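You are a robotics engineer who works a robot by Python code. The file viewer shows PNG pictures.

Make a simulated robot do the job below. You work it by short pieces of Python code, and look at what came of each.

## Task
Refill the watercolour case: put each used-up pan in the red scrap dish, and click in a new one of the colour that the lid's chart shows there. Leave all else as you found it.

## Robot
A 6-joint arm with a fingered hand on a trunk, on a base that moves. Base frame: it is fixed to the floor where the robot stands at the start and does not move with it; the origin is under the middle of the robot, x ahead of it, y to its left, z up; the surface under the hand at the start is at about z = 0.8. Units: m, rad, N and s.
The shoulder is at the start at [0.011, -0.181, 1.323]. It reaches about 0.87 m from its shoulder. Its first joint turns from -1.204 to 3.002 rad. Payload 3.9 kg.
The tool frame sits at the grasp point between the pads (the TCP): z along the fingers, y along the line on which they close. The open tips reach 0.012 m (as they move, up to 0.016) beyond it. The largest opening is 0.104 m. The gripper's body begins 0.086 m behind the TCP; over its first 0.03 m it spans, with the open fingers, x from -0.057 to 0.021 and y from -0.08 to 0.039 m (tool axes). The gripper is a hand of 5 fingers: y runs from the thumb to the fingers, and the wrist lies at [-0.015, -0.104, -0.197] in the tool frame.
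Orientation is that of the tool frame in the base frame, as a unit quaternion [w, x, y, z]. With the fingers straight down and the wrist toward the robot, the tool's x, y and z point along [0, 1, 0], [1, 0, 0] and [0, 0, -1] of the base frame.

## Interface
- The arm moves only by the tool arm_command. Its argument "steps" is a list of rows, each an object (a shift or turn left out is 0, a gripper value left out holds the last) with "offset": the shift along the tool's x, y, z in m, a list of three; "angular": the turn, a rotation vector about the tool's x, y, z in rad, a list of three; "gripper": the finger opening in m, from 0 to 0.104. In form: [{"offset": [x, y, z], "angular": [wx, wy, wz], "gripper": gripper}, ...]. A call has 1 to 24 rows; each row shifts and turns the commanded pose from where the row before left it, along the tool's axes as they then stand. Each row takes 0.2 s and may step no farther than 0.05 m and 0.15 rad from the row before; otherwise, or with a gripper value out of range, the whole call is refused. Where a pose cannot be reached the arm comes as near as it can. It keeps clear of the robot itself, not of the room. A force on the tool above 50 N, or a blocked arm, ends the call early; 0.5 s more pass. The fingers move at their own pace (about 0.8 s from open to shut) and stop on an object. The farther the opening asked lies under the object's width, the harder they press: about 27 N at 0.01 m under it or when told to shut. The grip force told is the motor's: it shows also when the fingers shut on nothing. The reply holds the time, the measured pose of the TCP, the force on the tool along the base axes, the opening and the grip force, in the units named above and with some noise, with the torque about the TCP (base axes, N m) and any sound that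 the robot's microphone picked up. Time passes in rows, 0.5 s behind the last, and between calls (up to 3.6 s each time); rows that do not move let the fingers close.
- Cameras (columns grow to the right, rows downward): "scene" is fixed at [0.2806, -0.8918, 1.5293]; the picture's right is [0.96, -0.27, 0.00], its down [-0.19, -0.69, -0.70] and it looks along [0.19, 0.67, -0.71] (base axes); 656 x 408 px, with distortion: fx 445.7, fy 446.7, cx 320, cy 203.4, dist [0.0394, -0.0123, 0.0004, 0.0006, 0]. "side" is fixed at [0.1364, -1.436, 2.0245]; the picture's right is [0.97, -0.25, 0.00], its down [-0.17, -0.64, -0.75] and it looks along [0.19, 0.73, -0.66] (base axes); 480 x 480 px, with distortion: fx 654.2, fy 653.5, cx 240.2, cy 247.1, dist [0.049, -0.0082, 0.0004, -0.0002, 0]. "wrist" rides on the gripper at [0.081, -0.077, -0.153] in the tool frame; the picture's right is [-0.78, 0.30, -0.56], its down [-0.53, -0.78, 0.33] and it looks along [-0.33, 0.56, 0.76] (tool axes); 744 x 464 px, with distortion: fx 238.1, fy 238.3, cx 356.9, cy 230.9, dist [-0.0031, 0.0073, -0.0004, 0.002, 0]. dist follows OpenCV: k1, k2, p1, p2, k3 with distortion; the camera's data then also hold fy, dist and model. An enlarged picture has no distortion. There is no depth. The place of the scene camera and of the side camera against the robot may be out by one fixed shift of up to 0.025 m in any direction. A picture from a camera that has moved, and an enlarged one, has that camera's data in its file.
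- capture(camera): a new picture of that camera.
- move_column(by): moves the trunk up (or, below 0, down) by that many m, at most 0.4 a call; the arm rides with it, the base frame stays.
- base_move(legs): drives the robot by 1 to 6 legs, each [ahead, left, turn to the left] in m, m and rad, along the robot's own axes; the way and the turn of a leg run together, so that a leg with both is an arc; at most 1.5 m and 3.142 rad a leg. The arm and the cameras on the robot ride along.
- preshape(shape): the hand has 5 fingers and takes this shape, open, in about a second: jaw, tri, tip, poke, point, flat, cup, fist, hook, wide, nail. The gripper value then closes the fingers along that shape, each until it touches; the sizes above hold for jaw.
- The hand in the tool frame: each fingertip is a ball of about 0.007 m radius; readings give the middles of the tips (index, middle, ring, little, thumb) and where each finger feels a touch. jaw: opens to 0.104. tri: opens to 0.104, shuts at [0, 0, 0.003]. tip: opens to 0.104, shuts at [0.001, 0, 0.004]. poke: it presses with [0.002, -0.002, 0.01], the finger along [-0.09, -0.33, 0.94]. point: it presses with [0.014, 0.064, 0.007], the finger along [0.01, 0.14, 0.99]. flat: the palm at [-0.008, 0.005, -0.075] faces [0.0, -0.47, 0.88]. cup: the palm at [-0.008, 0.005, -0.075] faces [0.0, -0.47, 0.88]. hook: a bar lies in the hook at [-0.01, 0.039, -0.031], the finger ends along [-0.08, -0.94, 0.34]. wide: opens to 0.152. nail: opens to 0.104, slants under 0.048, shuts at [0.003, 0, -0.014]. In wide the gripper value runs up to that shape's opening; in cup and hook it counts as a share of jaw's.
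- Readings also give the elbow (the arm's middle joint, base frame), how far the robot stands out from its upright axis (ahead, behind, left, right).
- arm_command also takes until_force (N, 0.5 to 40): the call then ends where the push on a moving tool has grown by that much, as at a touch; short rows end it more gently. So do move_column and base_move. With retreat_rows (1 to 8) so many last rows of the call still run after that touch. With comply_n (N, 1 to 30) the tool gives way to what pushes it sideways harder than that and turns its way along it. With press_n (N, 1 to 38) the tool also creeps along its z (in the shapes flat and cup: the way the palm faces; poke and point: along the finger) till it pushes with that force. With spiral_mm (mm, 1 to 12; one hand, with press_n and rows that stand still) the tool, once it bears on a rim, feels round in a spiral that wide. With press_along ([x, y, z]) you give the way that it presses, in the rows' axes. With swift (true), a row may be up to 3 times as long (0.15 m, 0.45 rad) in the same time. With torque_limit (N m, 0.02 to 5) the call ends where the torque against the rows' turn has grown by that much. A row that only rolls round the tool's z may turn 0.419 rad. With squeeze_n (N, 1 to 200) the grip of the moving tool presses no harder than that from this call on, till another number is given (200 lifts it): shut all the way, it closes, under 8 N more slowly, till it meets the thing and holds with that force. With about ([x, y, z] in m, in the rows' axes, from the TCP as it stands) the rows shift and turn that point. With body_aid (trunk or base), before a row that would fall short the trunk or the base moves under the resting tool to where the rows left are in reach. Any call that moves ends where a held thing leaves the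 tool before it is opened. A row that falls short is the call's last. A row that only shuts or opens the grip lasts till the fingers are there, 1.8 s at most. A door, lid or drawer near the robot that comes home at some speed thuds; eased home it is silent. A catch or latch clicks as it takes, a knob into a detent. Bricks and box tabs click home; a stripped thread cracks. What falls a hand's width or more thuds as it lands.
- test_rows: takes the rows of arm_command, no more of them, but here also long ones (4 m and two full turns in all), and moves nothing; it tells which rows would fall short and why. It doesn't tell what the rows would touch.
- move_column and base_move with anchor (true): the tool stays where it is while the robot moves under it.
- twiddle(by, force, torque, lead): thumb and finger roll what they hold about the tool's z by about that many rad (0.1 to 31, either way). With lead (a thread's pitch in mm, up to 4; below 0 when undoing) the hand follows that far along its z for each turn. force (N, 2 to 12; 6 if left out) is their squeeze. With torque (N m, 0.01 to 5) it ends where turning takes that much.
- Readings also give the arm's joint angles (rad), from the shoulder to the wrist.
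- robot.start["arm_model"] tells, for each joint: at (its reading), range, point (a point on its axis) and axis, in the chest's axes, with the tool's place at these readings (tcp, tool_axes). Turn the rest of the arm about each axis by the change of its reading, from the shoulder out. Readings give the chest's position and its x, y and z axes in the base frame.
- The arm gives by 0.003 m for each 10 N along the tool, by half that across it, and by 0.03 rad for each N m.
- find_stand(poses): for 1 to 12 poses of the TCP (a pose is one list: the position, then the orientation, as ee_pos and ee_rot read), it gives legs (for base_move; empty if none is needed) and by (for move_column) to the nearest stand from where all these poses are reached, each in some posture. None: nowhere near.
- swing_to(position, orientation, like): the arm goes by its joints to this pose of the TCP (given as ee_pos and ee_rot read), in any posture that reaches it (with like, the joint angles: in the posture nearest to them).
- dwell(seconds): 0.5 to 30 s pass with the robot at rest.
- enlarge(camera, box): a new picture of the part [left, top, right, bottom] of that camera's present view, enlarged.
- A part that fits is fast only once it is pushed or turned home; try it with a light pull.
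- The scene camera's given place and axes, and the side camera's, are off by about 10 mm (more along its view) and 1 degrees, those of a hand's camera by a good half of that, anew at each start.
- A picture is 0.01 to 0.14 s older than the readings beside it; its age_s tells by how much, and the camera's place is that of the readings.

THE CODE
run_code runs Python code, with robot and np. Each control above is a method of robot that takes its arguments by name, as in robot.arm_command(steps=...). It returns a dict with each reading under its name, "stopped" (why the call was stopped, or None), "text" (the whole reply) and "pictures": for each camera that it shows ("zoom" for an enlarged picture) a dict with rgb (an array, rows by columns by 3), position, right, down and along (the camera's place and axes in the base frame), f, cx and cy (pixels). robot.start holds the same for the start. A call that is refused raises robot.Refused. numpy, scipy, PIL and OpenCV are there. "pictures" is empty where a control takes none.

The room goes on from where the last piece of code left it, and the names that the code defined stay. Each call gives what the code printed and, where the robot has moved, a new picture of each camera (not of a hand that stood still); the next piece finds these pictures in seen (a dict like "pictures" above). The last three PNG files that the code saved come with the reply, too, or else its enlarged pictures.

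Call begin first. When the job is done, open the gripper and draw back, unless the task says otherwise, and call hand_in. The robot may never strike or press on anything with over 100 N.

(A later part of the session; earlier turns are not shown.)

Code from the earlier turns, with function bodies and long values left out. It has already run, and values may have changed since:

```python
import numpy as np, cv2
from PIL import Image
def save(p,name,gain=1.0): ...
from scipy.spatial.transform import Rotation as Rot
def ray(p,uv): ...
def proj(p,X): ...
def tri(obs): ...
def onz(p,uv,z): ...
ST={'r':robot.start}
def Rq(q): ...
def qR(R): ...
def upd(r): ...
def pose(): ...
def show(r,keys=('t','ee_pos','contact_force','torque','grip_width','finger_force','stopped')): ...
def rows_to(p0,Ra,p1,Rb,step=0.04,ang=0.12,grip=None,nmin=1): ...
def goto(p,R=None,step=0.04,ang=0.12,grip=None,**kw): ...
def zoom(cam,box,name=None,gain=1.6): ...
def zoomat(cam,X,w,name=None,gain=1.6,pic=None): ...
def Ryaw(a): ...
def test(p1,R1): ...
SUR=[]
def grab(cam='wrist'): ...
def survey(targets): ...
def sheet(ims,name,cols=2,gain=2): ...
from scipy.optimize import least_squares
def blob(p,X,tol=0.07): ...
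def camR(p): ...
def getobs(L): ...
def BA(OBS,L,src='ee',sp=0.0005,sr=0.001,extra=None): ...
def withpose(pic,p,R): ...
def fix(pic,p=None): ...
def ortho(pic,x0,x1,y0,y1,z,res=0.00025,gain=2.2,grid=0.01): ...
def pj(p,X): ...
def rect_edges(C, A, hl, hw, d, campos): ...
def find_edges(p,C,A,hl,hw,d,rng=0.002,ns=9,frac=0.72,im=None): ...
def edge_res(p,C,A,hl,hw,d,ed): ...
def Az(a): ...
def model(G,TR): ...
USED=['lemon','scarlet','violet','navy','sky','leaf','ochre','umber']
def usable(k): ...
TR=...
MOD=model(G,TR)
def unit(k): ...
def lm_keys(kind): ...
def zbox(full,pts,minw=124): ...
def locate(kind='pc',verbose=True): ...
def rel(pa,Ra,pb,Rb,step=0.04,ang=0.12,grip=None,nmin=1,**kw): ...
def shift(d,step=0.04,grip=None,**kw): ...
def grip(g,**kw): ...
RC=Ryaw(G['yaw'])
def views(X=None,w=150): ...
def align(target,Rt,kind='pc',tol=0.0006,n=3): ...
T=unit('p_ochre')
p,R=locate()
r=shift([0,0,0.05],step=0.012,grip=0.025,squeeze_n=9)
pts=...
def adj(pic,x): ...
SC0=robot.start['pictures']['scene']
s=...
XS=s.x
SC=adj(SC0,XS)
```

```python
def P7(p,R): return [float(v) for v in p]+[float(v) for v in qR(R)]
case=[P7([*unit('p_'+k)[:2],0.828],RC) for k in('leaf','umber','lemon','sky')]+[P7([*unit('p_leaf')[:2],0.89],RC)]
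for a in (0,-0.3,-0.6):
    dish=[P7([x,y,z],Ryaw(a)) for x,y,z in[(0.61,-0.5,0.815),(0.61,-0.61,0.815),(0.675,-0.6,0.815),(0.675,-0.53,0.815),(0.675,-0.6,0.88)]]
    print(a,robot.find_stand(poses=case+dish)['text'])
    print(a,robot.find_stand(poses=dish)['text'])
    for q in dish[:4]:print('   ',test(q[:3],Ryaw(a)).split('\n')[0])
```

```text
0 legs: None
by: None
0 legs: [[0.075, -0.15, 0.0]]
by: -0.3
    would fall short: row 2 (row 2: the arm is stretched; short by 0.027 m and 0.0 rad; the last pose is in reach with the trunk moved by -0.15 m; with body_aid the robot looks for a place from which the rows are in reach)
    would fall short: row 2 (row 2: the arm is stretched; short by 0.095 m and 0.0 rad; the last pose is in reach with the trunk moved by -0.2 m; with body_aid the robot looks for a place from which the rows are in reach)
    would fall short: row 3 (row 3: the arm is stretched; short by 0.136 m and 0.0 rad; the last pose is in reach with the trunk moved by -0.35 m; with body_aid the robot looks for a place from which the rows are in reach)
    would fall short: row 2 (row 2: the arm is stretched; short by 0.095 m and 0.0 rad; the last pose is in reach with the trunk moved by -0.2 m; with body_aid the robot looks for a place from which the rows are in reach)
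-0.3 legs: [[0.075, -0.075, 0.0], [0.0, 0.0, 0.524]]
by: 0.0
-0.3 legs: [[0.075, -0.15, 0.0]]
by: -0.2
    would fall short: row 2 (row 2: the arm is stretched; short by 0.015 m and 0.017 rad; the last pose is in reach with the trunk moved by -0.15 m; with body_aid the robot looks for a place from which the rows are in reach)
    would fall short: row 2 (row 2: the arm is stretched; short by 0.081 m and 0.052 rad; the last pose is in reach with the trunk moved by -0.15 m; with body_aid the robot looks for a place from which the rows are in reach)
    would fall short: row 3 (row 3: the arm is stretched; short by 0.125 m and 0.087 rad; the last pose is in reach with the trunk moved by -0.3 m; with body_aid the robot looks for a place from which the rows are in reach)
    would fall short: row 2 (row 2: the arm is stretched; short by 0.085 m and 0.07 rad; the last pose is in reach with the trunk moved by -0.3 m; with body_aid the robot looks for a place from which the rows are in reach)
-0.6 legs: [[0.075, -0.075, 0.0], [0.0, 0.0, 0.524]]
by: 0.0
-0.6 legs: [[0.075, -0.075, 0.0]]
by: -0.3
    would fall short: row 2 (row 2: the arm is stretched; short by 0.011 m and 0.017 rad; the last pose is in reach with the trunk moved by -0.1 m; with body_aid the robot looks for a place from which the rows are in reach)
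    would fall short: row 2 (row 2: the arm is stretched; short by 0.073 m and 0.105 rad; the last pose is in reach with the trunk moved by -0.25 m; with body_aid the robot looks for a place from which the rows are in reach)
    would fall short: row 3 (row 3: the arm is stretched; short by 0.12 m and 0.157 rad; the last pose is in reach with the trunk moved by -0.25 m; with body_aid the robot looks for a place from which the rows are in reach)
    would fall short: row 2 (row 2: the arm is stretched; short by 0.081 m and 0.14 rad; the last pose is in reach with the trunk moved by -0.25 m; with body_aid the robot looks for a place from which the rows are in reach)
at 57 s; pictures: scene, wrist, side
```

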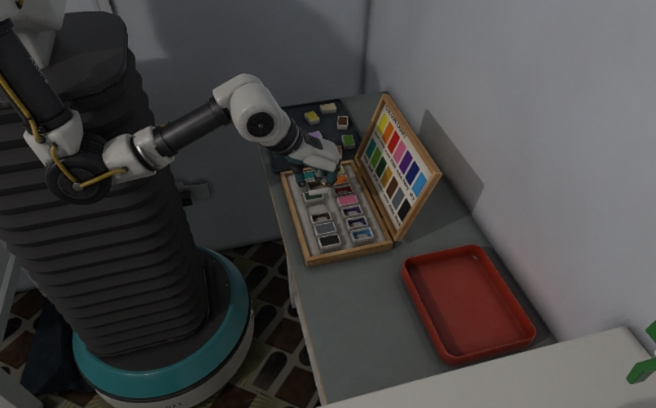

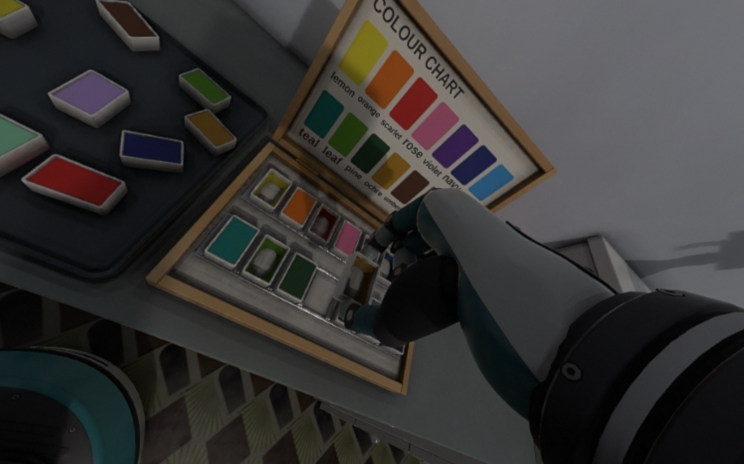

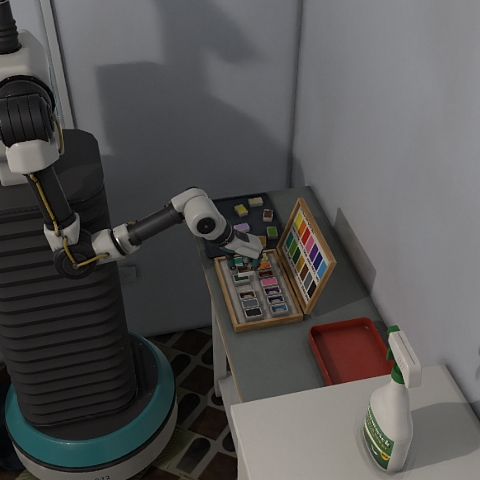

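```python
dish=[P7([x,y,z],Ryaw(-0.2)) for x,y,z in[(0.605,-0.48,0.815),(0.605,-0.6,0.815),(0.665,-0.56,0.815)]]
print('case+dish',robot.find_stand(poses=case+dish)['text'])
for k in USED:
    x,y,a=TR[k]
    print(k,a,[robot.find_stand(poses=[P7([x,y,0.816],Ryaw(b)),P7([x,y,0.88],Ryaw(b))])['text'].replace('\n',' ') for b in (a,a-np.pi/2 if a>0.5 else a+np.pi/2,a-np.pi)])
tr=[P7([*TR[k][:2],0.816],Ryaw(TR[k][2])) for k in('sky','violet','lemon','navy','scarlet','umber')]
print('case+tray',robot.find_stand(poses=case+tr)['text'])
print('all',robot.find_stand(poses=case[:3]+tr+dish)['text'])
```

```text
case+dish legs: [[0.075, -0.075, 0.0], [0.0, 0.0, 0.524]]
by: 0.0
lemon 1.7748590155531128 ['legs: [[0.075, 0.0, 0.0]] by: -0.1', 'legs: [[0.0, 0.0, 0.524]] by: 0.0', 'legs: [[0.0, 0.0, 1.047]] by: -0.1']
scarlet 1.7048418869498811 ['legs: [] by: -0.1', 'legs: [[0.0, 0.0, 0.524]] by: 0.0', 'legs: [[-0.075, 0.0, 0.0], [0.0, 0.0, 0.524]] by: 0.0']
violet 1.5500866730211544 ['legs: [[0.0, 0.0, 0.262]] by: 0.0', 'legs: [[0.0, 0.0, 0.524]] by: 0.0', 'legs: [[0.0, 0.0, 1.047]] by: -0.1']
navy 2.1552844848665607 ['legs: [[0.0, 0.0, 0.262]] by: -0.3', 'legs: [] by: 0.0', 'legs: [[0.0, 0.0, 0.262]] by: 0.0']
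sky 0.0176690818007197 ['legs: [[-0.075, 0.0, 0.0], [0.0, 0.0, 0.524]] by: 0.0', 'legs: [[0.0, 0.0, 0.262]] by: -0.1', 'legs: [[0.0, 0.0, 1.047]] by: -0.1']
leaf 1.4337494625514935 ['legs: [[0.075, 0.0, 0.0]] by: -0.2', 'legs: [[0.0, 0.0, 0.262]] by: -0.1', 'legs: [[0.0, 0.0, 1.047]] by: -0.1']
ochre 1.2852921712199048 ['legs: [] by: -0.2', 'legs: [] by: -0.1', 'legs: [[0.0, 0.0, 1.047]] by: 0.0']
umber 1.2143182951070486 ['legs: [] by: -0.3', 'legs: [[0.0, 0.0, 0.262]] by: -0.1', 'legs: [[0.0, 0.0, 1.047]] by: -0.2']
case+tray legs: [[0.0, -0.3, 0.0], [0.0, 0.0, 1.047]]
by: 0.0
all legs: None
by: None
at 57 s; pictures: scene, wrist, side
```

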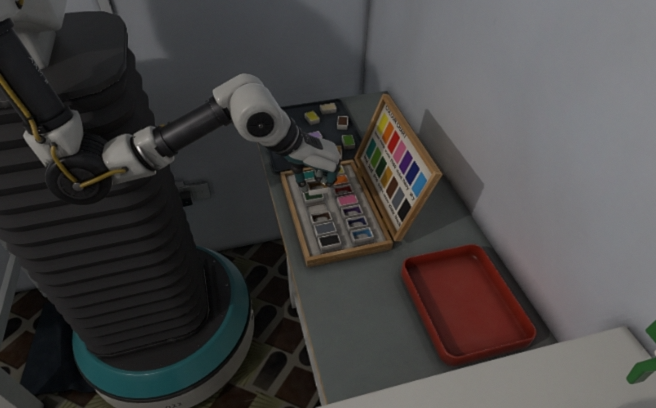

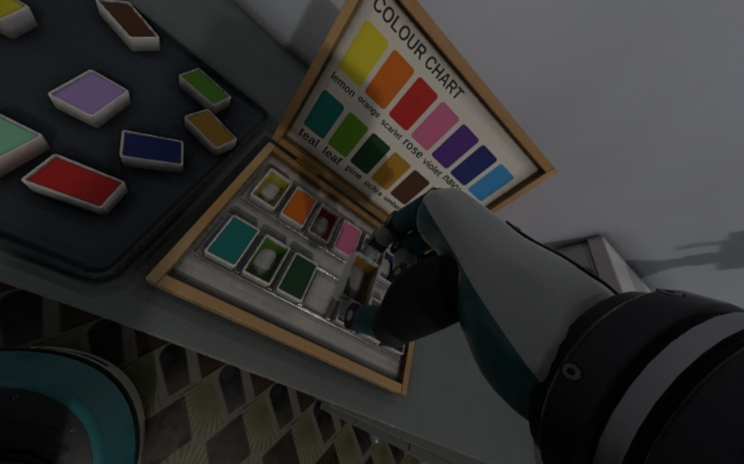

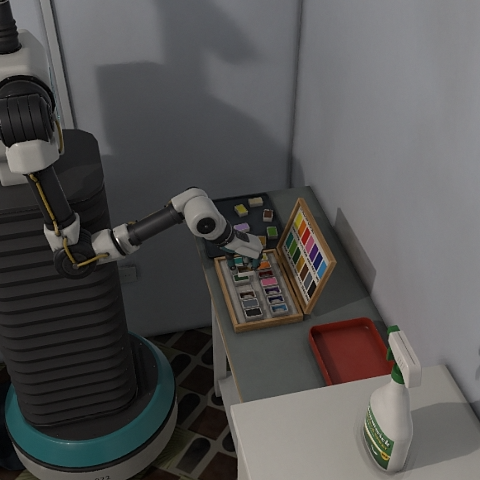

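```python
a=zoom('scene',[0,180,360,408],'a.png',2.2)
b=zoom('side',[0,230,260,480],'b.png',2.2)
for uv in [(20,385),(70,388),(50,318),(0,395),(0,340),(300,400)]:print(uv,onz(SC,uv,0.0),onz(SC,uv,0.1))
SD=robot.start['pictures']['side']
for uv in [(222,400),(232,405),(240,478),(0,470)]:print(uv,onz(SD,uv,0.0),onz(SD,uv,0.947))
```

```text
(20, 385) [-0.5232 -0.0122  0.    ] [-0.4683 -0.0709  0.1   ]
(70, 388) [-0.3621 -0.0713  0.    ] [-0.318  -0.1261  0.1   ]
(50, 318) [-0.4625  0.2286  0.    ] [-0.4116  0.1538  0.1   ]
(0, 395) [-0.58  -0.029  0.   ] [-0.5213 -0.0866  0.1   ]
(0, 340) [-0.622   0.1853  0.    ] [-0.5605  0.1134  0.1   ]
(300, 400) [ 0.3641 -0.3272  0.    ] [ 0.3598 -0.3649  0.1   ]
(222, 400) [ 0.4394 -0.0204  0.    ] [ 0.2977 -0.6826  0.947 ]
(232, 405) [ 0.4698 -0.051   0.    ] [ 0.3138 -0.6989  0.947 ]
(240, 478) [ 0.4252 -0.3361  0.    ] [ 0.2901 -0.8506  0.947 ]
(0, 470) [-0.3432 -0.0988  0.    ] [-0.1189 -0.7243  0.947 ]
at 57 s; pictures: a.png, b.png
```

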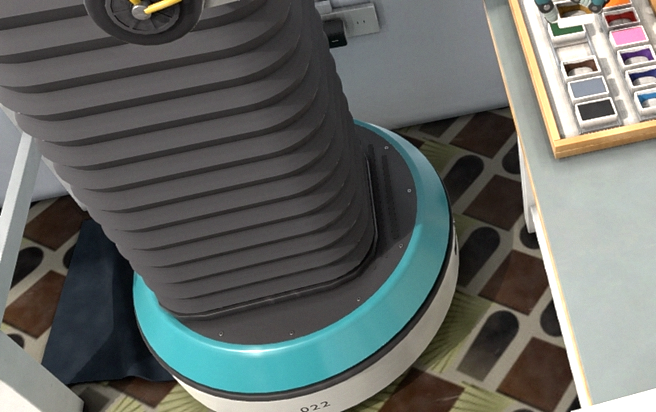

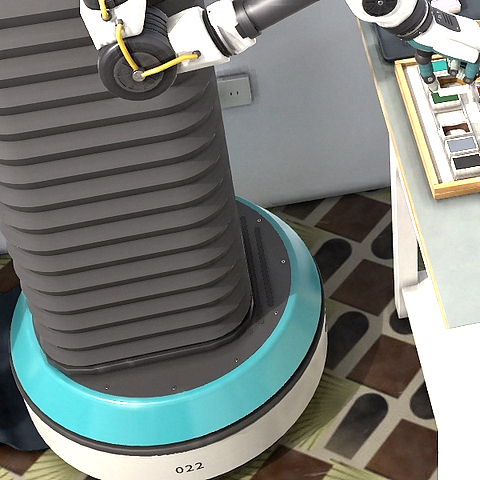

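```python
r=goto([0.48,-0.34,0.93],RC,step=0.02);show(r)
r=upd(robot.base_move(legs=[[0.035,-0.09,0],[0,0,0.5]],anchor=True));print(r['text'])
p,R=locate()
for q in dish+case:print(q[:3],test(q[:3],Rq(q[3:])).split('\n')[0])
```

```text
{'t': 58.9, 'ee_pos': [0.4788, -0.3393, 0.9288], 'contact_force': [0.7, 0.1, -0.6], 'torque': [0.02, -0.04, 0.01], 'grip_width': 0.0336, 'finger_force': 9.0, 'stopped': None}
t: 64.2
ee_pos: [0.4785, -0.3381, 0.9295]
ee_rot: [0.003, 0.709, 0.705, 0.0]
contact_force: [0.4, 0.3, -0.5]
torque: [0.02, 0.01, -0.04]
grip_width: 0.0336
finger_force: 8.4
shape: tip
fingertips: [[0.0008, 0.023, 0.0036], [-0.0101, -0.0031, -0.0582], [-0.0244, -0.0039, -0.0658], [-0.0366, -0.0049, -0.0703], [0.0002, -0.0253, 0.0031]]
touch: [[-0.0002, 0.0193, 0.0042], -, -, -, [0.0005, -0.0206, 0.003]]
joint angles: [-0.405, 0.775, 0.0, 2.243, 0.234, -1.208, 0.819]
elbow: [0.1024, -0.4981, 1.0941]
trunk travel left (down, up): [-0.425, 0.032]
robot x, y, heading: [0.033, -0.0895, 0.301]
stands out: [0.401, 0.297, 0.284, 0.495]
chest position: [0.0069, -0.1019, 1.3216]
chest axes: [[0.9563, 0.2923, -0.0029], [-0.2923, 0.9563, 0.0033], [0.0037, -0.0023, 1.0]]
cut short: leg 2
loc n 17 med 0.16 d mm [-0.1 -1.5  0. ] drot [ 0.0018 -0.0007  0.0006] p [ 0.4784 -0.3396  0.9295] rot [-0.0054 -0.0026 -0.0091]
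[0.605, -0.48, 0.815] every row is in reach
[0.605, -0.6, 0.815] every row is in reach
[0.665, -0.56, 0.815] every row is in reach
[0.4562014650941047, -0.20509321911896128, 0.828] would fall short: row 1 (row 1: the arm would meet the robot's body; short by 0.038 m and 0.0 rad; the last pose is in reach with the trunk moved by -0.15 m; with body_aid the robot looks for a place from which the rows are in reach)
[0.45443611183494564, -0.3013579508165589, 0.828] every row is in reach
[0.5229689285898234, -0.174218600741638, 0.828] would fall short: row 1 (row 1: the arm would meet the robot's body; short by 0.056 m and 0.0 rad; no clear posture reaches the last pose from here; it does with the base 0.071 m ahead and 0.071 to the left; it does with the tool turned by [0.0, 0.262, 0.0] rad about the base axes; with body_aid the robot looks for a place from which the rows are in reach)
[0.5194382220715051, -0.36674806413683336, 0.828] every row is in reach
[0.4562014650941047, -0.20509321911896128, 0.89] would fall short: row 1 (row 1: the arm would meet the robot's body; short by 0.033 m and 0.0 rad; the last pose is in reach with the trunk moved by -0.1 m; with body_aid the robot looks for a place from which the rows are in reach)
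at 64 s; pictures: scene, wrist, side, 259_zoom.png, 260_zoom.png
```

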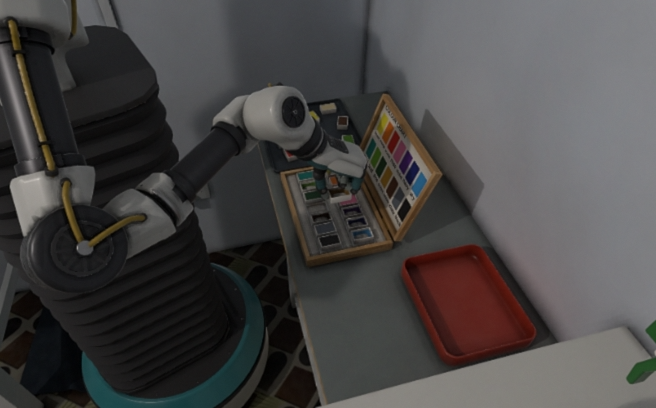

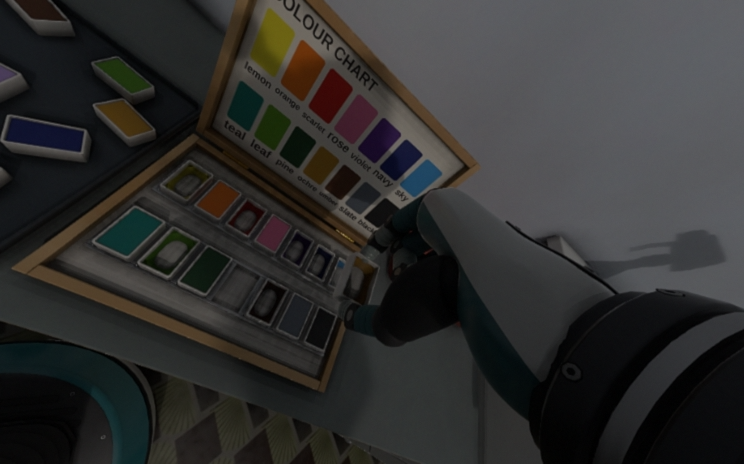

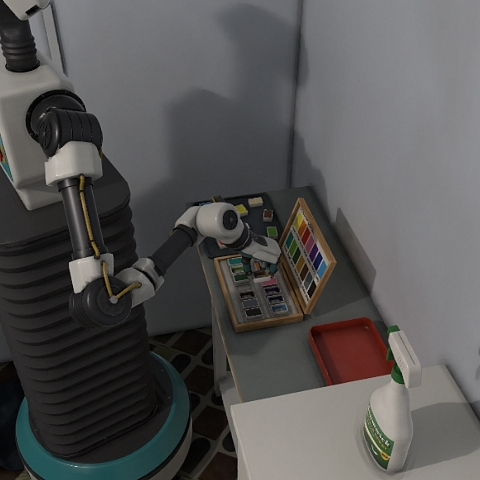

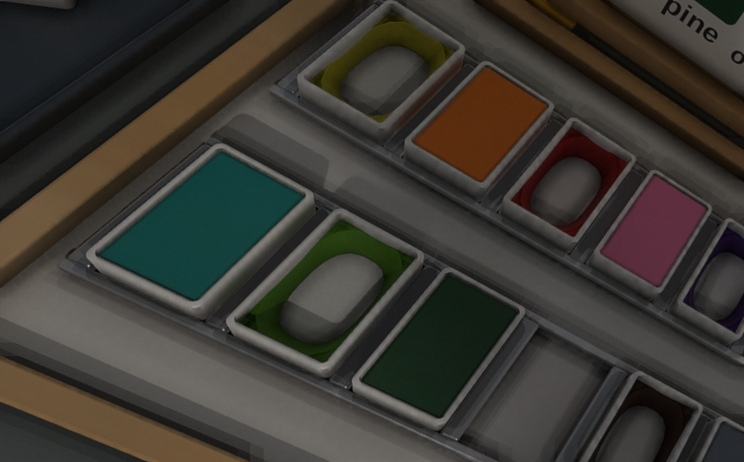

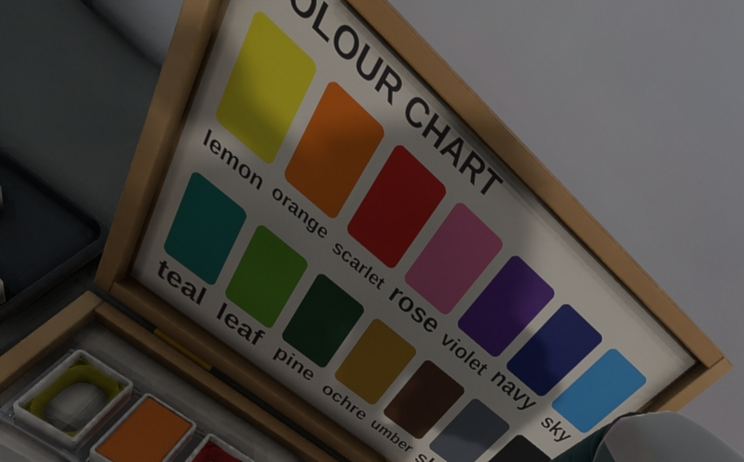

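```python
RD=Ryaw(-0.1)
for q in [(0.675,-0.6),(0.675,-0.565),(0.672,-0.53),(0.607,-0.615)]:print(q,test([*q,0.815],RD).split('\n')[0])
r=goto([0.51,-0.55,0.90],RD,step=0.025);show(r)
r=goto([0.61,-0.585,0.88],RD,step=0.025);show(r)
full=fix(grab())
Z=fix(zoomat('wrist',[0.65,-0.53,0.82],330,'a.png',2))
Image.fromarray(ortho(Z,0.53,0.77,-0.69,-0.41,0.825,res=0.0004,grid=0.02)).save('b.png')
Zs=adj(zoom('scene',[385,225,560,380]),XS)
Image.fromarray(ortho(Zs,0.53,0.77,-0.69,-0.41,0.825,res=0.0004,grid=0.02,gain=1.5)).save('c.png')
```

```text
(0.675, -0.6) would fall short: row 2 (row 2: the arm is stretched; short by 0.017 m and 0.0 rad; the last pose is in reach with the trunk moved by -0.15 m; with body_aid the robot looks for a place from which the rows are in reach)
(0.675, -0.565) every row is in reach
(0.672, -0.53) every row is in reach
(0.607, -0.615) every row is in reach
{'t': 65.3, 'ee_pos': [0.4837, -0.3798, 0.9226], 'contact_force': [0.0, 0.2, 0.0], 'torque': [-0.03, 0.0, 0.02], 'grip_width': 0.0336, 'finger_force': 9.3, 'stopped': None}
{'t': 66.2, 'ee_pos': [0.4866, -0.3856, 0.9208], 'contact_force': [-0.4, 0.0, -0.4], 'torque': [0.02, 0.01, -0.01], 'grip_width': 0.0341, 'finger_force': 9.3, 'stopped': None}
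at 66 s; pictures: scene, wrist, side, a.png, b.png, c.png
```

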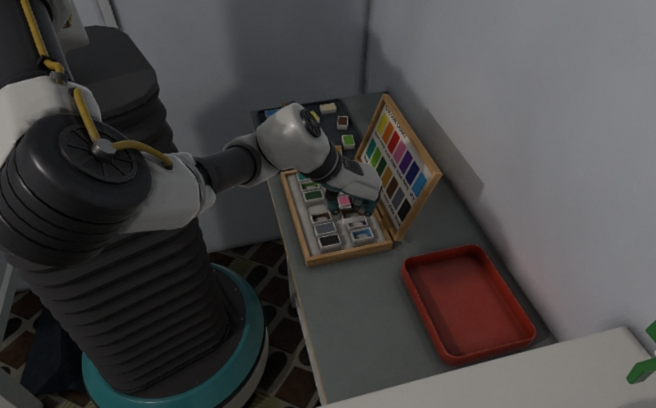

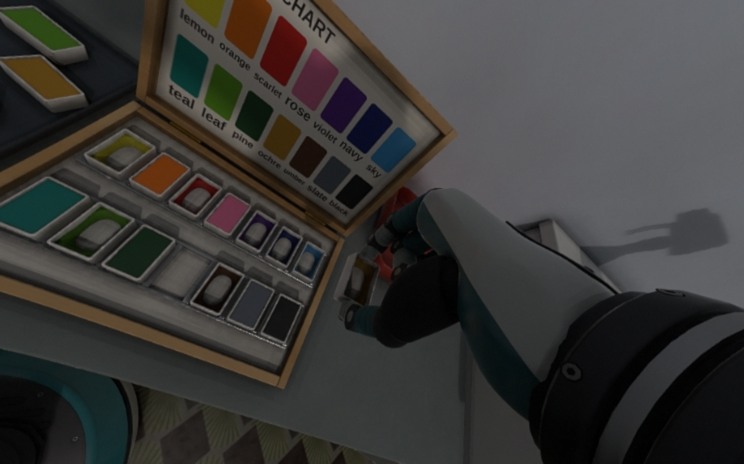

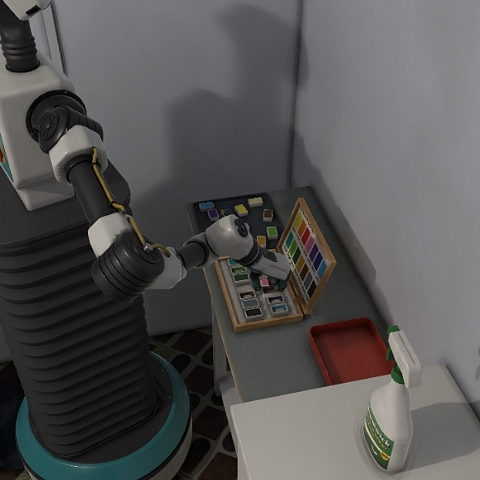

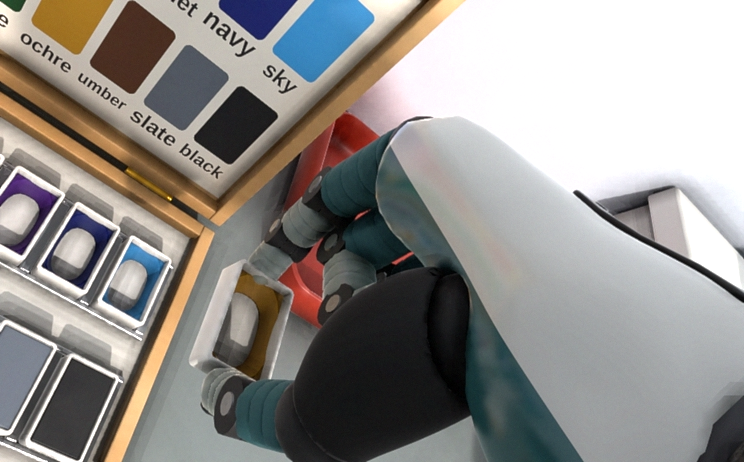

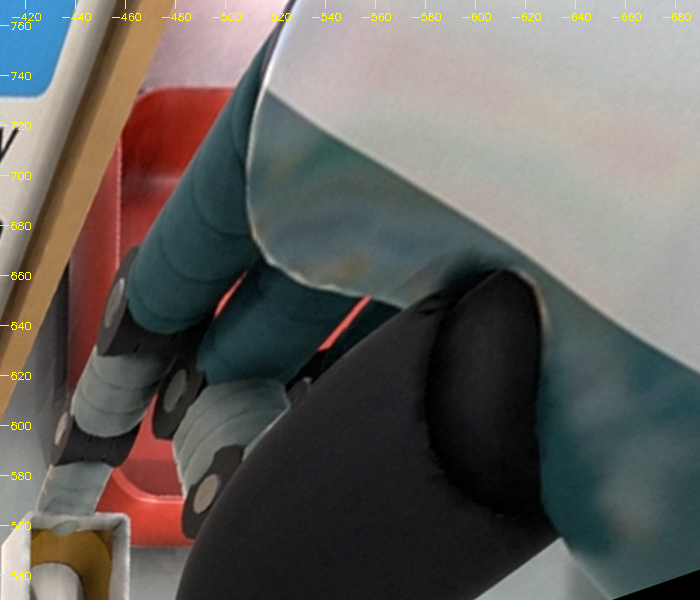

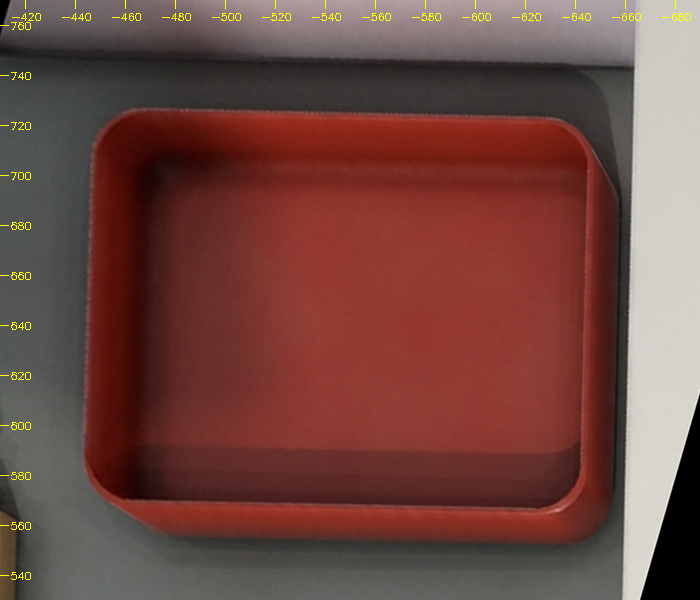

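```python
print(ST['r']['text'])
AM=robot.start['arm_model']
at=np.array(AM['at']);AP=np.array(AM['point']);AX=np.array(AM['axis']);RG=np.array(AM['range']);JI=[0,1,3,4,5,6]
def fk(q,chest=None):
    R=Rot.identity();t=np.zeros(3);pts=[]
    for j in range(7):
        pts.append(R.apply(AP[j])+t)
        if j==2:continue
        Rj=Rot.from_rotvec(AX[j]/np.linalg.norm(AX[j])*(q[j]-at[j]))
        t=t+R.apply(AP[j]-Rj.apply(AP[j]));R=R*Rj
    p=R.apply(AM['tcp'])+t;Rt=R*Rot.from_matrix(np.array(AM['tool_axes']).T)
    if chest is None:chest=(np.array(ST['r']['chest position']),Rot.from_matrix(np.array(ST['r']['chest axes']).T))
    c,Rc=chest
    return c+Rc.apply(p),Rc*Rt,c+Rc.apply(np.array(pts))
q=np.array(ST['r']['joint angles']);p,R,pts=fk(q);print(p,qR(R),pts)
for pos in ([0.51,-0.55,0.90],[0.50,-0.45,0.88],[0.54,-0.48,0.87],[0.5,-0.39,0.87]):print(pos,test(pos,RD).split('\n')[0])
```

```text
t: 66.2
ee_pos: [0.4866, -0.3856, 0.9208]
ee_rot: [-0.001, 0.716, 0.698, -0.003]
contact_force: [-0.4, 0.0, -0.4]
torque: [0.02, 0.01, -0.01]
grip_width: 0.0341
finger_force: 9.3
shape: tip
fingertips: [[0.0008, 0.023, 0.0036], [-0.0101, -0.0031, -0.0582], [-0.0244, -0.0039, -0.0658], [-0.0366, -0.0049, -0.0703], [-0.0001, -0.0264, 0.0027]]
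touch: [[0.0003, 0.0185, 0.0047], -, -, -, [-0.0005, -0.0207, 0.0036]]
joint angles: [-0.745, 1.332, 0.0, 2.14, 0.202, -0.822, 1.412]
elbow: [0.1618, -0.5736, 1.2433]
out of reach, approached as far as the arm can: row 1 (row 1: the arm can't take that pose from this posture; short by 0.019 m and 0.0 rad)
joints allow a turn about the tool's z of: [0.0, 0.0]
trunk travel left (down, up): [-0.425, 0.032]
robot x, y, heading: [0.033, -0.0895, 0.301]
stands out: [0.396, 0.297, 0.284, 0.583]
chest position: [0.008, -0.1027, 1.322]
chest axes: [[0.9564, 0.2922, -0.003], [-0.2922, 0.9564, 0.0039], [0.004, -0.0029, 1.0]]
[ 0.4861 -0.3846  0.9239] [np.float64(0.0021393415376408935), np.float64(0.7162042473420281), np.float64(0.6978848843810324), np.float64(-0.001894059000572872)] [[ 0.076  -0.195   1.3229]
 [ 0.0963 -0.2616  1.3228]
 [ 0.1092 -0.3585  1.3054]
 [ 0.1604 -0.5781  1.2445]
 [ 0.2255 -0.5307  1.1829]
 [ 0.3813 -0.3956  1.1212]
 [ 0.4144 -0.3968  1.0773]]
[0.51, -0.55, 0.9] would fall short: row 1 (row 1: the arm can't take that pose from this posture; short by 0.166 m and 0.07 rad; no clear posture reaches the last pose from here; it does with the base 0.0 m ahead and 0.1 to the left; it does with the tool turned by [0.052, 0.524, 0.0] rad about the base axes; with body_aid the robot looks for a place from which the rows are in reach)
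[0.5, -0.45, 0.88] every row is in reach
[0.54, -0.48, 0.87] every row is in reach
[0.5, -0.39, 0.87] every row is in reach
at 66 s; pictures: scene, wrist, side
```

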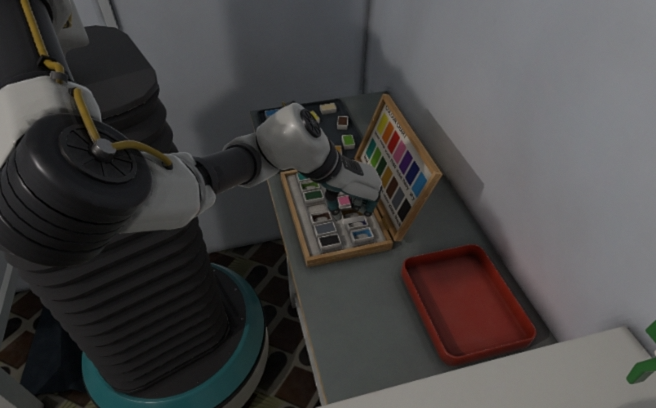

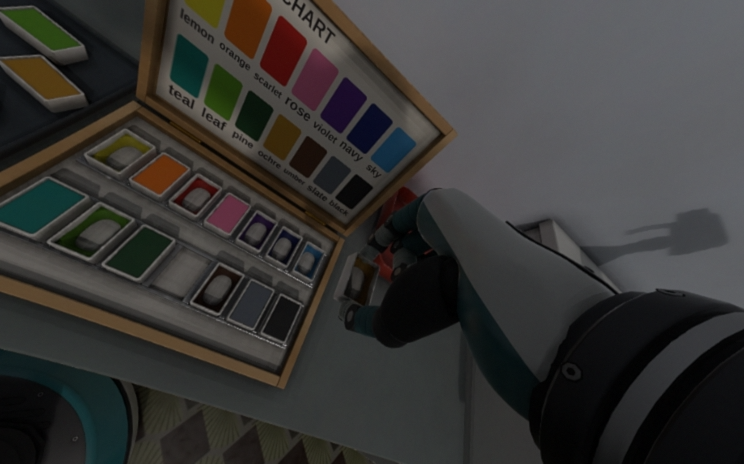

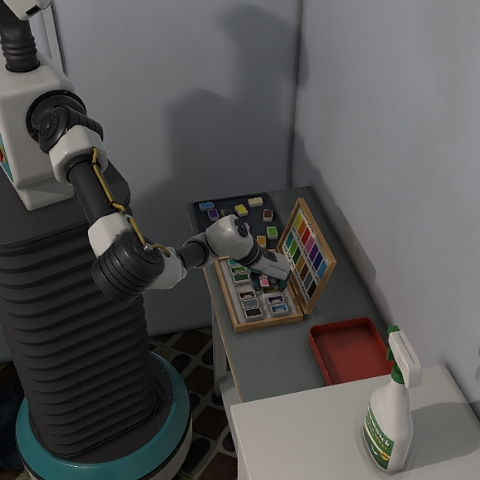

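```python
def ik(p,R,q0,chest=None):
    q=np.array(q0,float)
    def res(x):
        q[JI]=x;pp,RR,_=fk(q,chest);return np.concatenate([pp-p,0.2*(RR*R.inv()).as_rotvec()])
    s=least_squares(res,np.clip(q[JI],RG[JI,0]+1e-4,RG[JI,1]-1e-4),bounds=(RG[JI,0],RG[JI,1]),max_nfev=30);q[JI]=s.x
    return q,np.linalg.norm(s.fun)
def simpath(way,q0=None,chest=None,pr=True):
    q=np.array(ST['r']['joint angles']) if q0 is None else q0
    p0,Ra,_=fk(q,chest);out=[]
    for p1,Rb in way:
        p1=np.array(p1,float);n=max(1,int(np.linalg.norm(p1-p0)/0.04),int((Ra.inv()*Rb).magnitude()/0.2));dR=(Ra.inv()*Rb).as_rotvec();w=0;m2=0;m5=9
        for i in range(1,n+1):
            q,e=ik(p0+(p1-p0)*i/n,Ra*Rot.from_rotvec(dR*i/n),q,chest);w=max(w,e);m2=max(m2,q[1]);m5=min(m5,abs(q[5]))
        if pr:print(p1,'q',np.round(q[JI],2),'err %.4f max q2 %.2f min|q5| %.2f'%(w,m2,m5),'elbow',np.round(fk(q,chest)[2][3],2))
        out.append((q.copy(),w));p0,Ra=p1,Rb
    return out
class Short(Exception):pass
def run_rows(rows,**kw):
    for i in range(0,len(rows),24):
        ch=rows[i:i+24]
        t=robot.test_rows(steps=ch)['text'].split('\n')[0]
        if 'every row' not in t: raise Short(t)
        r=upd(robot.arm_command(steps=ch,**kw))
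        for l in r['text'].split('\n'):
            if l.startswith('heard'):print('   ',l)
        if 'out of reach' in r['text'] or 'short by' in r['text']: raise Short(r['text'])
        if r['stopped']:
            print('   STOP',r['stopped'])
            if 'until_force' not in kw: raise Short(r['text'])
            break
    return r
def rel(pa,Ra,pb,Rb,step=0.04,ang=0.12,grip=None,nmin=1,**kw):
    return run_rows(rows_to(np.array(pa,float),Ra,np.array(pb,float),Rb,step,ang,grip,nmin),**kw)
def goto(p,R=None,step=0.03,ang=0.12,grip=None,**kw):
    p0,Ra=pose();return rel(p0,Ra,p,Ra if R is None else R,step,ang,grip,**kw)
o=simpath([([0.51,-0.385,0.865],RC),([0.535,-0.45,0.862],RD),([0.58,-0.51,0.862],RD),([0.61,-0.6,0.862],RD),([0.61,-0.6,0.815],RD),([0.67,-0.565,0.862],RD),([0.67,-0.565,0.815],RD)])
```

```text
[ 0.51  -0.385  0.865] q [-0.35  0.73  1.94  0.28 -0.98  0.7 ] err 0.0000 max q2 0.73 min|q5| 0.98 elbow [ 0.11 -0.49  1.08]
[ 0.535 -0.45   0.862] q [-0.35  0.89  1.79  0.39 -0.85  0.78] err 0.0000 max q2 0.89 min|q5| 0.85 elbow [ 0.13 -0.52  1.12]
[ 0.58  -0.51   0.862] q [-0.18  0.92  1.54  0.61 -0.78  0.53] err 0.0000 max q2 0.92 min|q5| 0.78 elbow [ 0.17 -0.51  1.12]
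[ 0.61  -0.6    0.862] q [ 0.06  0.94  1.15  0.91 -0.74  0.08] err 0.0000 max q2 0.94 min|q5| 0.74 elbow [ 0.21 -0.51  1.13]
[ 0.61  -0.6    0.815] q [ 0.18  0.83  0.95  0.91 -0.68 -0.09] err 0.0000 max q2 0.83 min|q5| 0.68 elbow [ 0.23 -0.48  1.11]
[ 0.67  -0.565  0.862] q [ 0.42  0.76  0.89  0.73 -0.82 -0.07] err 0.0000 max q2 0.80 min|q5| 0.76 elbow [ 0.28 -0.44  1.12]
[ 0.67  -0.565  0.815] q [ 0.58  0.69  0.57  0.76 -0.68 -0.29] err 0.0000 max q2 0.69 min|q5| 0.68 elbow [ 0.31 -0.41  1.12]
at 66 s; pictures: none, as the robot has not moved
```

```python
ZT=0.864
WAY=[([0.51,-0.385,ZT],RC),([0.535,-0.45,ZT],RD),([0.58,-0.51,ZT],RD)]
def path(way,step=0.025,ang=0.1,**kw):
    p0,Ra=pose();rows=[]
    for p1,Rb in way:
        p1=np.array(p1,float);rows+=rows_to(p0,Ra,p1,Rb,step,ang);p0,Ra=p1,Rb
    return run_rows(rows,**kw)
r=path(WAY+[([0.675,-0.57,ZT],RD)],step=0.015);show(r)
r=goto([0.675,-0.57,0.83],RD,step=0.015);show(r)
r=shift([0,0,-0.02],step=0.002,until_force=2);show(r)
p,R=pose()
a=zoomat('wrist',p,200,'a.png',2.2);b=zoom('scene',[385,205,560,380],'b.png',1.5)
```

```text
{'t': 71.8, 'ee_pos': [0.6785, -0.5681, 0.8674], 'contact_force': [0.7, -0.4, 0.6], 'torque': [-0.02, 0.0, -0.03], 'grip_width': 0.0341, 'finger_force': 8.4, 'stopped': None}
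{'t': 72.8, 'ee_pos': [0.6732, -0.5683, 0.8286], 'contact_force': [0.7, -0.5, -0.4], 'torque': [0.02, 0.01, -0.01], 'grip_width': 0.0329, 'finger_force': 8.5, 'stopped': None}
   STOP stopped in row 9: the force on the tool changed by as much as was asked; the commanded pose now lies on the row's line, as far along as the tool got
{'t': 75.1, 'ee_pos': [0.675, -0.5709, 0.8162], 'contact_force': [0.1, 1.1, 0.7], 'torque': [-0.02, 0.02, 0.0], 'grip_width': 0.035, 'finger_force': 9.1, 'stopped': "stopped in row 9: the force on the tool changed by as much as was asked; the commanded pose now lies on the row's line, as far along as the tool got"}
at 75 s; pictures: scene, wrist, side, a.png, b.png
```

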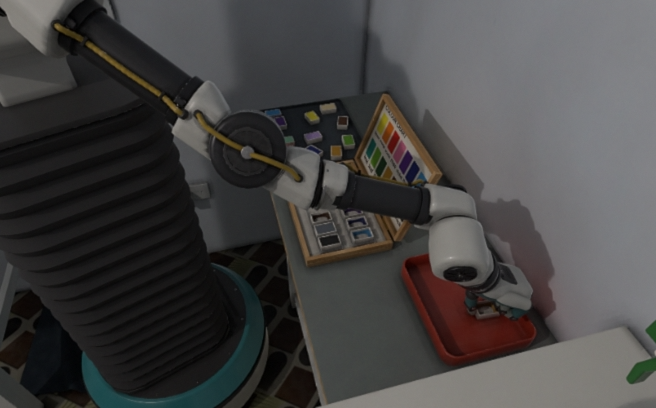

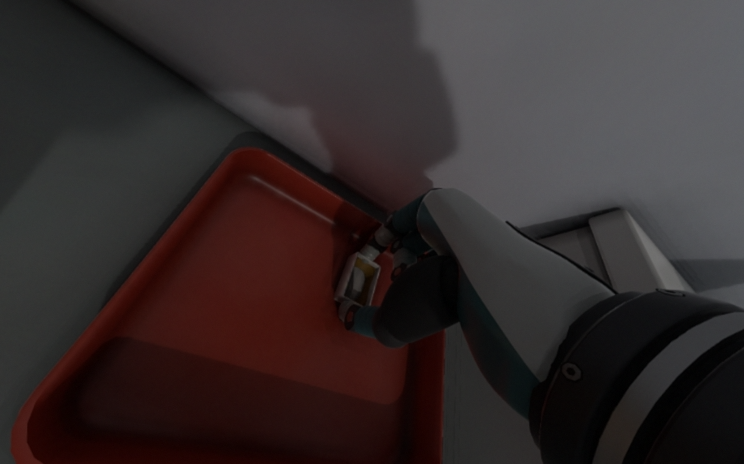

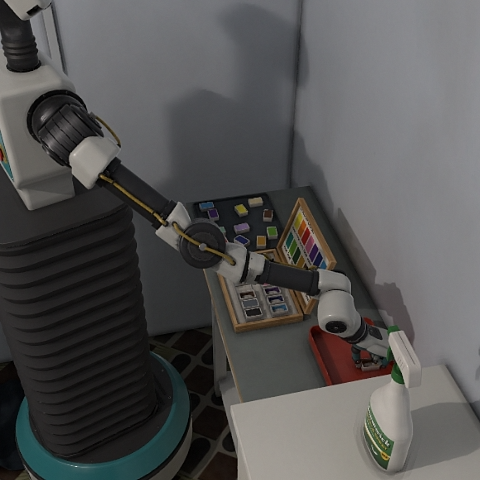

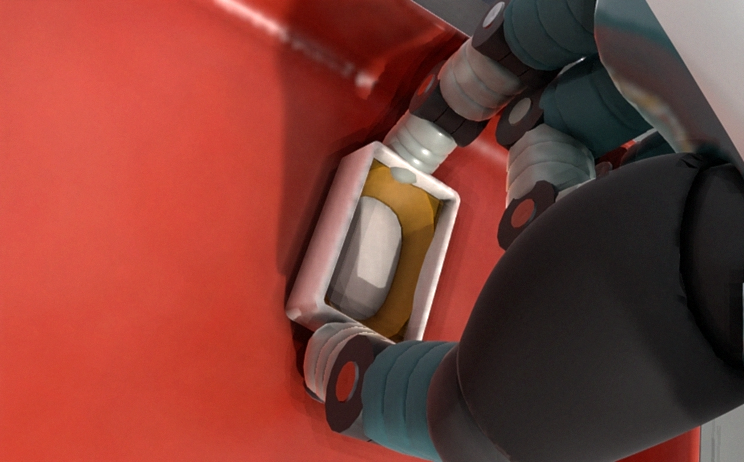

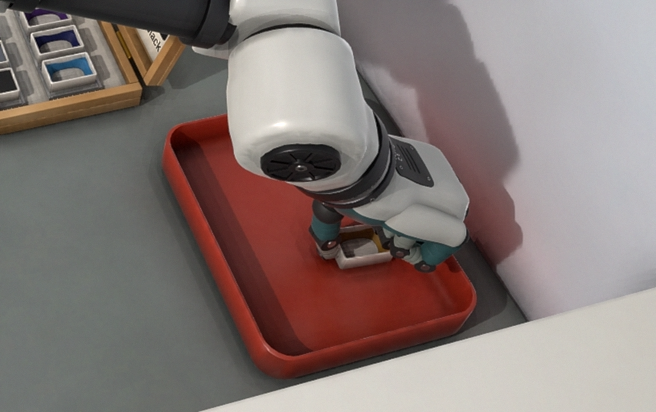

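```python
def hold(n=2,**kw): return upd(robot.arm_command(steps=[{}]*n,**kw))
def release_up(z=ZT,g=0.047):
    r=grip(g);r=hold(2)
    p,R=pose();r=rel(p,R,[p[0],p[1],p[2]+0.02],R,step=0.007)
    p,R=pose();r=rel(p,R,[p[0],p[1],z],R,step=0.015);return r
def back_from_dish(k):
    T=unit('p_'+k);T[2]=0.85
    return path(WAY[::-1][:2]+[([0.51,-0.385,ZT],RC),([T[0],T[1],ZT],RC),(T,RC)],step=0.02)
def grasp_old(k):
    T=unit('p_'+k);T[2]=0.85
    T+=RC.apply([0,0.0008,0])
    p,R=align(T,RC);T[2]=0.8285
    r=rel(p,R,T,R,step=0.005,until_force=3);show(r)
    assert not r['stopped']
    p,R=locate()
r=release_up();show(r)
b=zoom('scene',[385,205,560,380],'c.png',1.5)
r=back_from_dish('sky');show(r)
grasp_old('sky');views()
```

```text
{'t': 80.2, 'ee_pos': [0.6747, -0.5709, 0.8658], 'contact_force': [-0.1, 0.0, -0.1], 'torque': [-0.03, 0.0, 0.0], 'grip_width': 0.0479, 'finger_force': 0.0, 'stopped': None}
{'t': 84.7, 'ee_pos': [0.5151, -0.3669, 0.8482], 'contact_force': [0.2, 0.8, 0.3], 'torque': [-0.03, 0.0, 0.03], 'grip_width': 0.0479, 'finger_force': 0.1, 'stopped': None}
loc n 13 med 0.20 d mm [ 0.9 -0.3  0.1] drot [0.0026 0.0011 0.0014] p [ 0.516  -0.3672  0.8483] rot [ 0.0022 -0.002  -0.0153]
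loc n 13 med 0.20 d mm [-0.8 -0.2 -0.5] drot [ 0.0021 -0.0009 -0.0008] p [ 0.5217 -0.3665  0.8491] rot [ 0.0017 -0.0008 -0.0153]
loc n 14 med 0.17 d mm [ 0.5 -1.1  0.1] drot [0.0011 0.0007 0.0016] p [ 0.5211 -0.3662  0.851 ] rot [ 0.0018 -0.0028 -0.0155]
loc n 13 med 0.20 d mm [-0.7 -0.3 -0.3] drot [0.002  0.0008 0.0006] p [ 0.5199 -0.3669  0.8496] rot [ 0.0015 -0.0013 -0.016 ]
{'t': 87.7, 'ee_pos': [0.5197, -0.3667, 0.8282], 'contact_force': [0.4, 0.6, 0.0], 'torque': [0.02, 0.0, 0.0], 'grip_width': 0.0479, 'finger_force': 0.0, 'stopped': None}
loc n 10 med 0.21 d mm [ 0.6 -0.4 -0.3] drot [ 0.0024  0.0009 -0.0007] p [ 0.5203 -0.3671  0.8279] rot [ 0.0026 -0.0025 -0.0154]
at 88 s; pictures: scene, wrist, side, c.png, a.png, b.png
```

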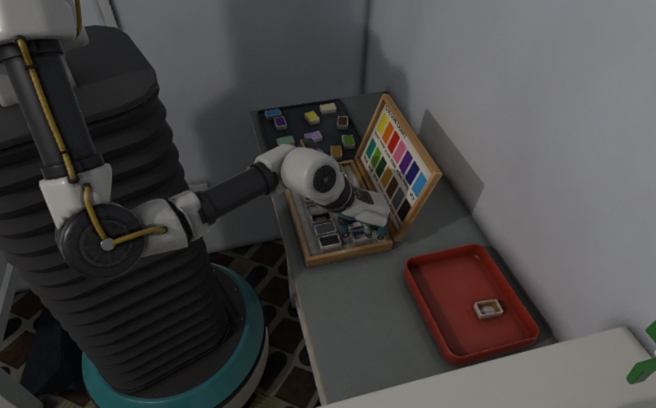

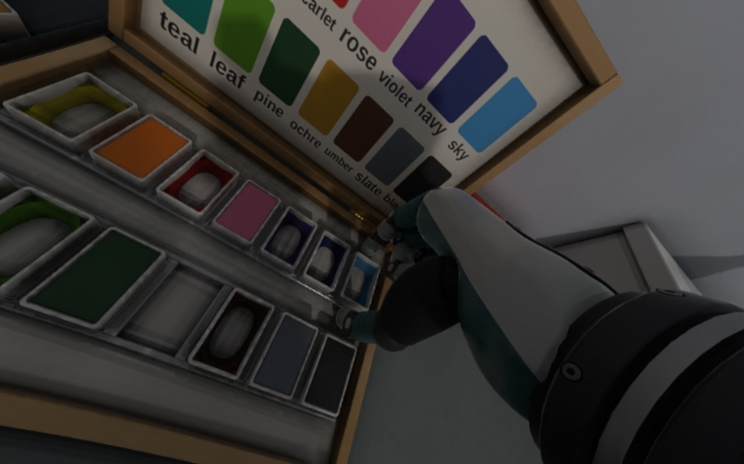

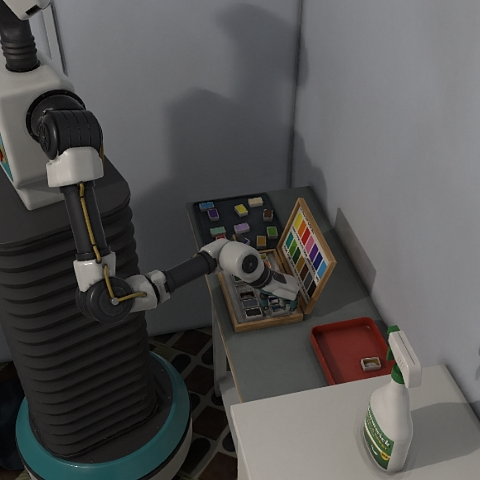

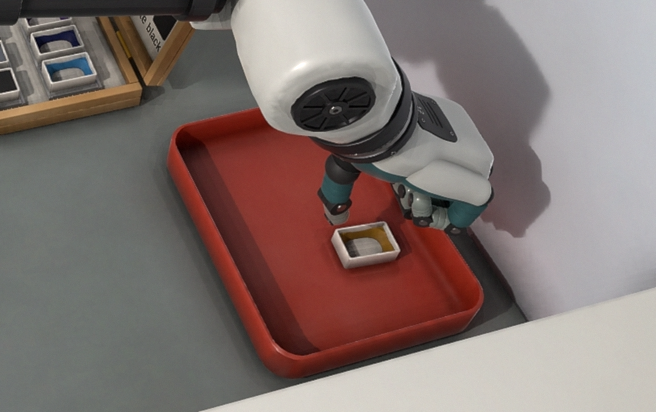

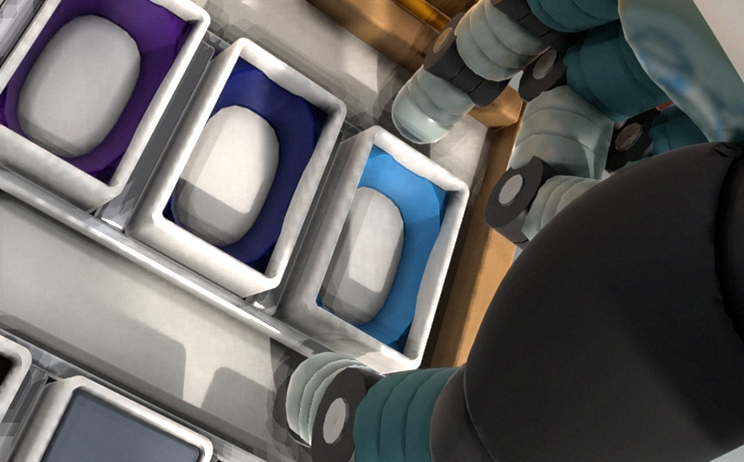

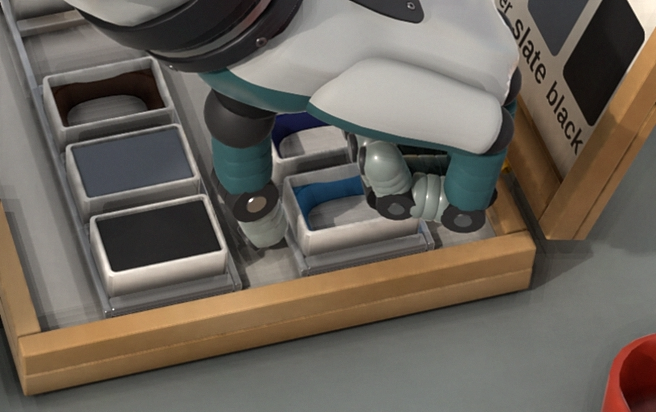

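```python
def pull():
    r=grip(0.025,squeeze_n=10);r=hold(2);show(r);print('   ',r.get('touch'))
    assert 0.031<r['grip_width']<0.041
    r=shift([0,0,0.009],step=0.001);show(r)
    assert 0.030<r['grip_width']<0.041 and abs(r['contact_force'][2])<2.5
    p,R=pose();r=rel(p,R,[p[0],p[1],ZT],R,step=0.009);show(r)
    assert 0.030<r['grip_width']<0.041
    return r
def to_dish(x,y):
    way=WAY+[([x,y,ZT],RD)] if y<-0.505 else WAY[:2]+[([0.58,-0.485,ZT],RD),([x,y,ZT],RD)]
    r=path(way,step=0.02)
    r=goto([x,y,0.845],RD,step=0.01)
    r=goto([x,y,0.826],RD,step=0.006,until_force=2.5);assert not r['stopped']
    r=shift([0,0,-0.016],step=0.002,until_force=2);show(r,('ee_pos','contact_force','grip_width'))
    assert r['ee_pos'][2]<0.8205
    return r
pull();p,R=locate();views()
```

```text
{'t': 89.3, 'ee_pos': [0.5195, -0.3671, 0.8293], 'contact_force': [-1.6, -0.2, 3.4], 'torque': [-0.02, 0.0, -0.03], 'grip_width': 0.0343, 'finger_force': 9.8, 'stopped': None}
    [[-0.0001, 0.0199, 0.0043], None, None, None, [0.0003, -0.0217, 0.0032]]
    heard: pop
{'t': 91.7, 'ee_pos': [0.5194, -0.3655, 0.8368], 'contact_force': [0.1, 0.7, 0.2], 'torque': [-0.02, 0.01, -0.02], 'grip_width': 0.034, 'finger_force': 10.0, 'stopped': None}
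{'t': 92.8, 'ee_pos': [0.5207, -0.3673, 0.8641], 'contact_force': [-0.3, -0.3, -0.1], 'torque': [0.01, -0.02, -0.03], 'grip_width': 0.0339, 'finger_force': 9.9, 'stopped': None}
loc n 15 med 0.17 d mm [ 0.5 -0.4 -0.1] drot [ 0.0006  0.0002 -0.0006] p [ 0.5212 -0.3677  0.864 ] rot [ 0.0013 -0.0017 -0.0156]
at 93 s; pictures: scene, wrist, side, a.png, b.png
```

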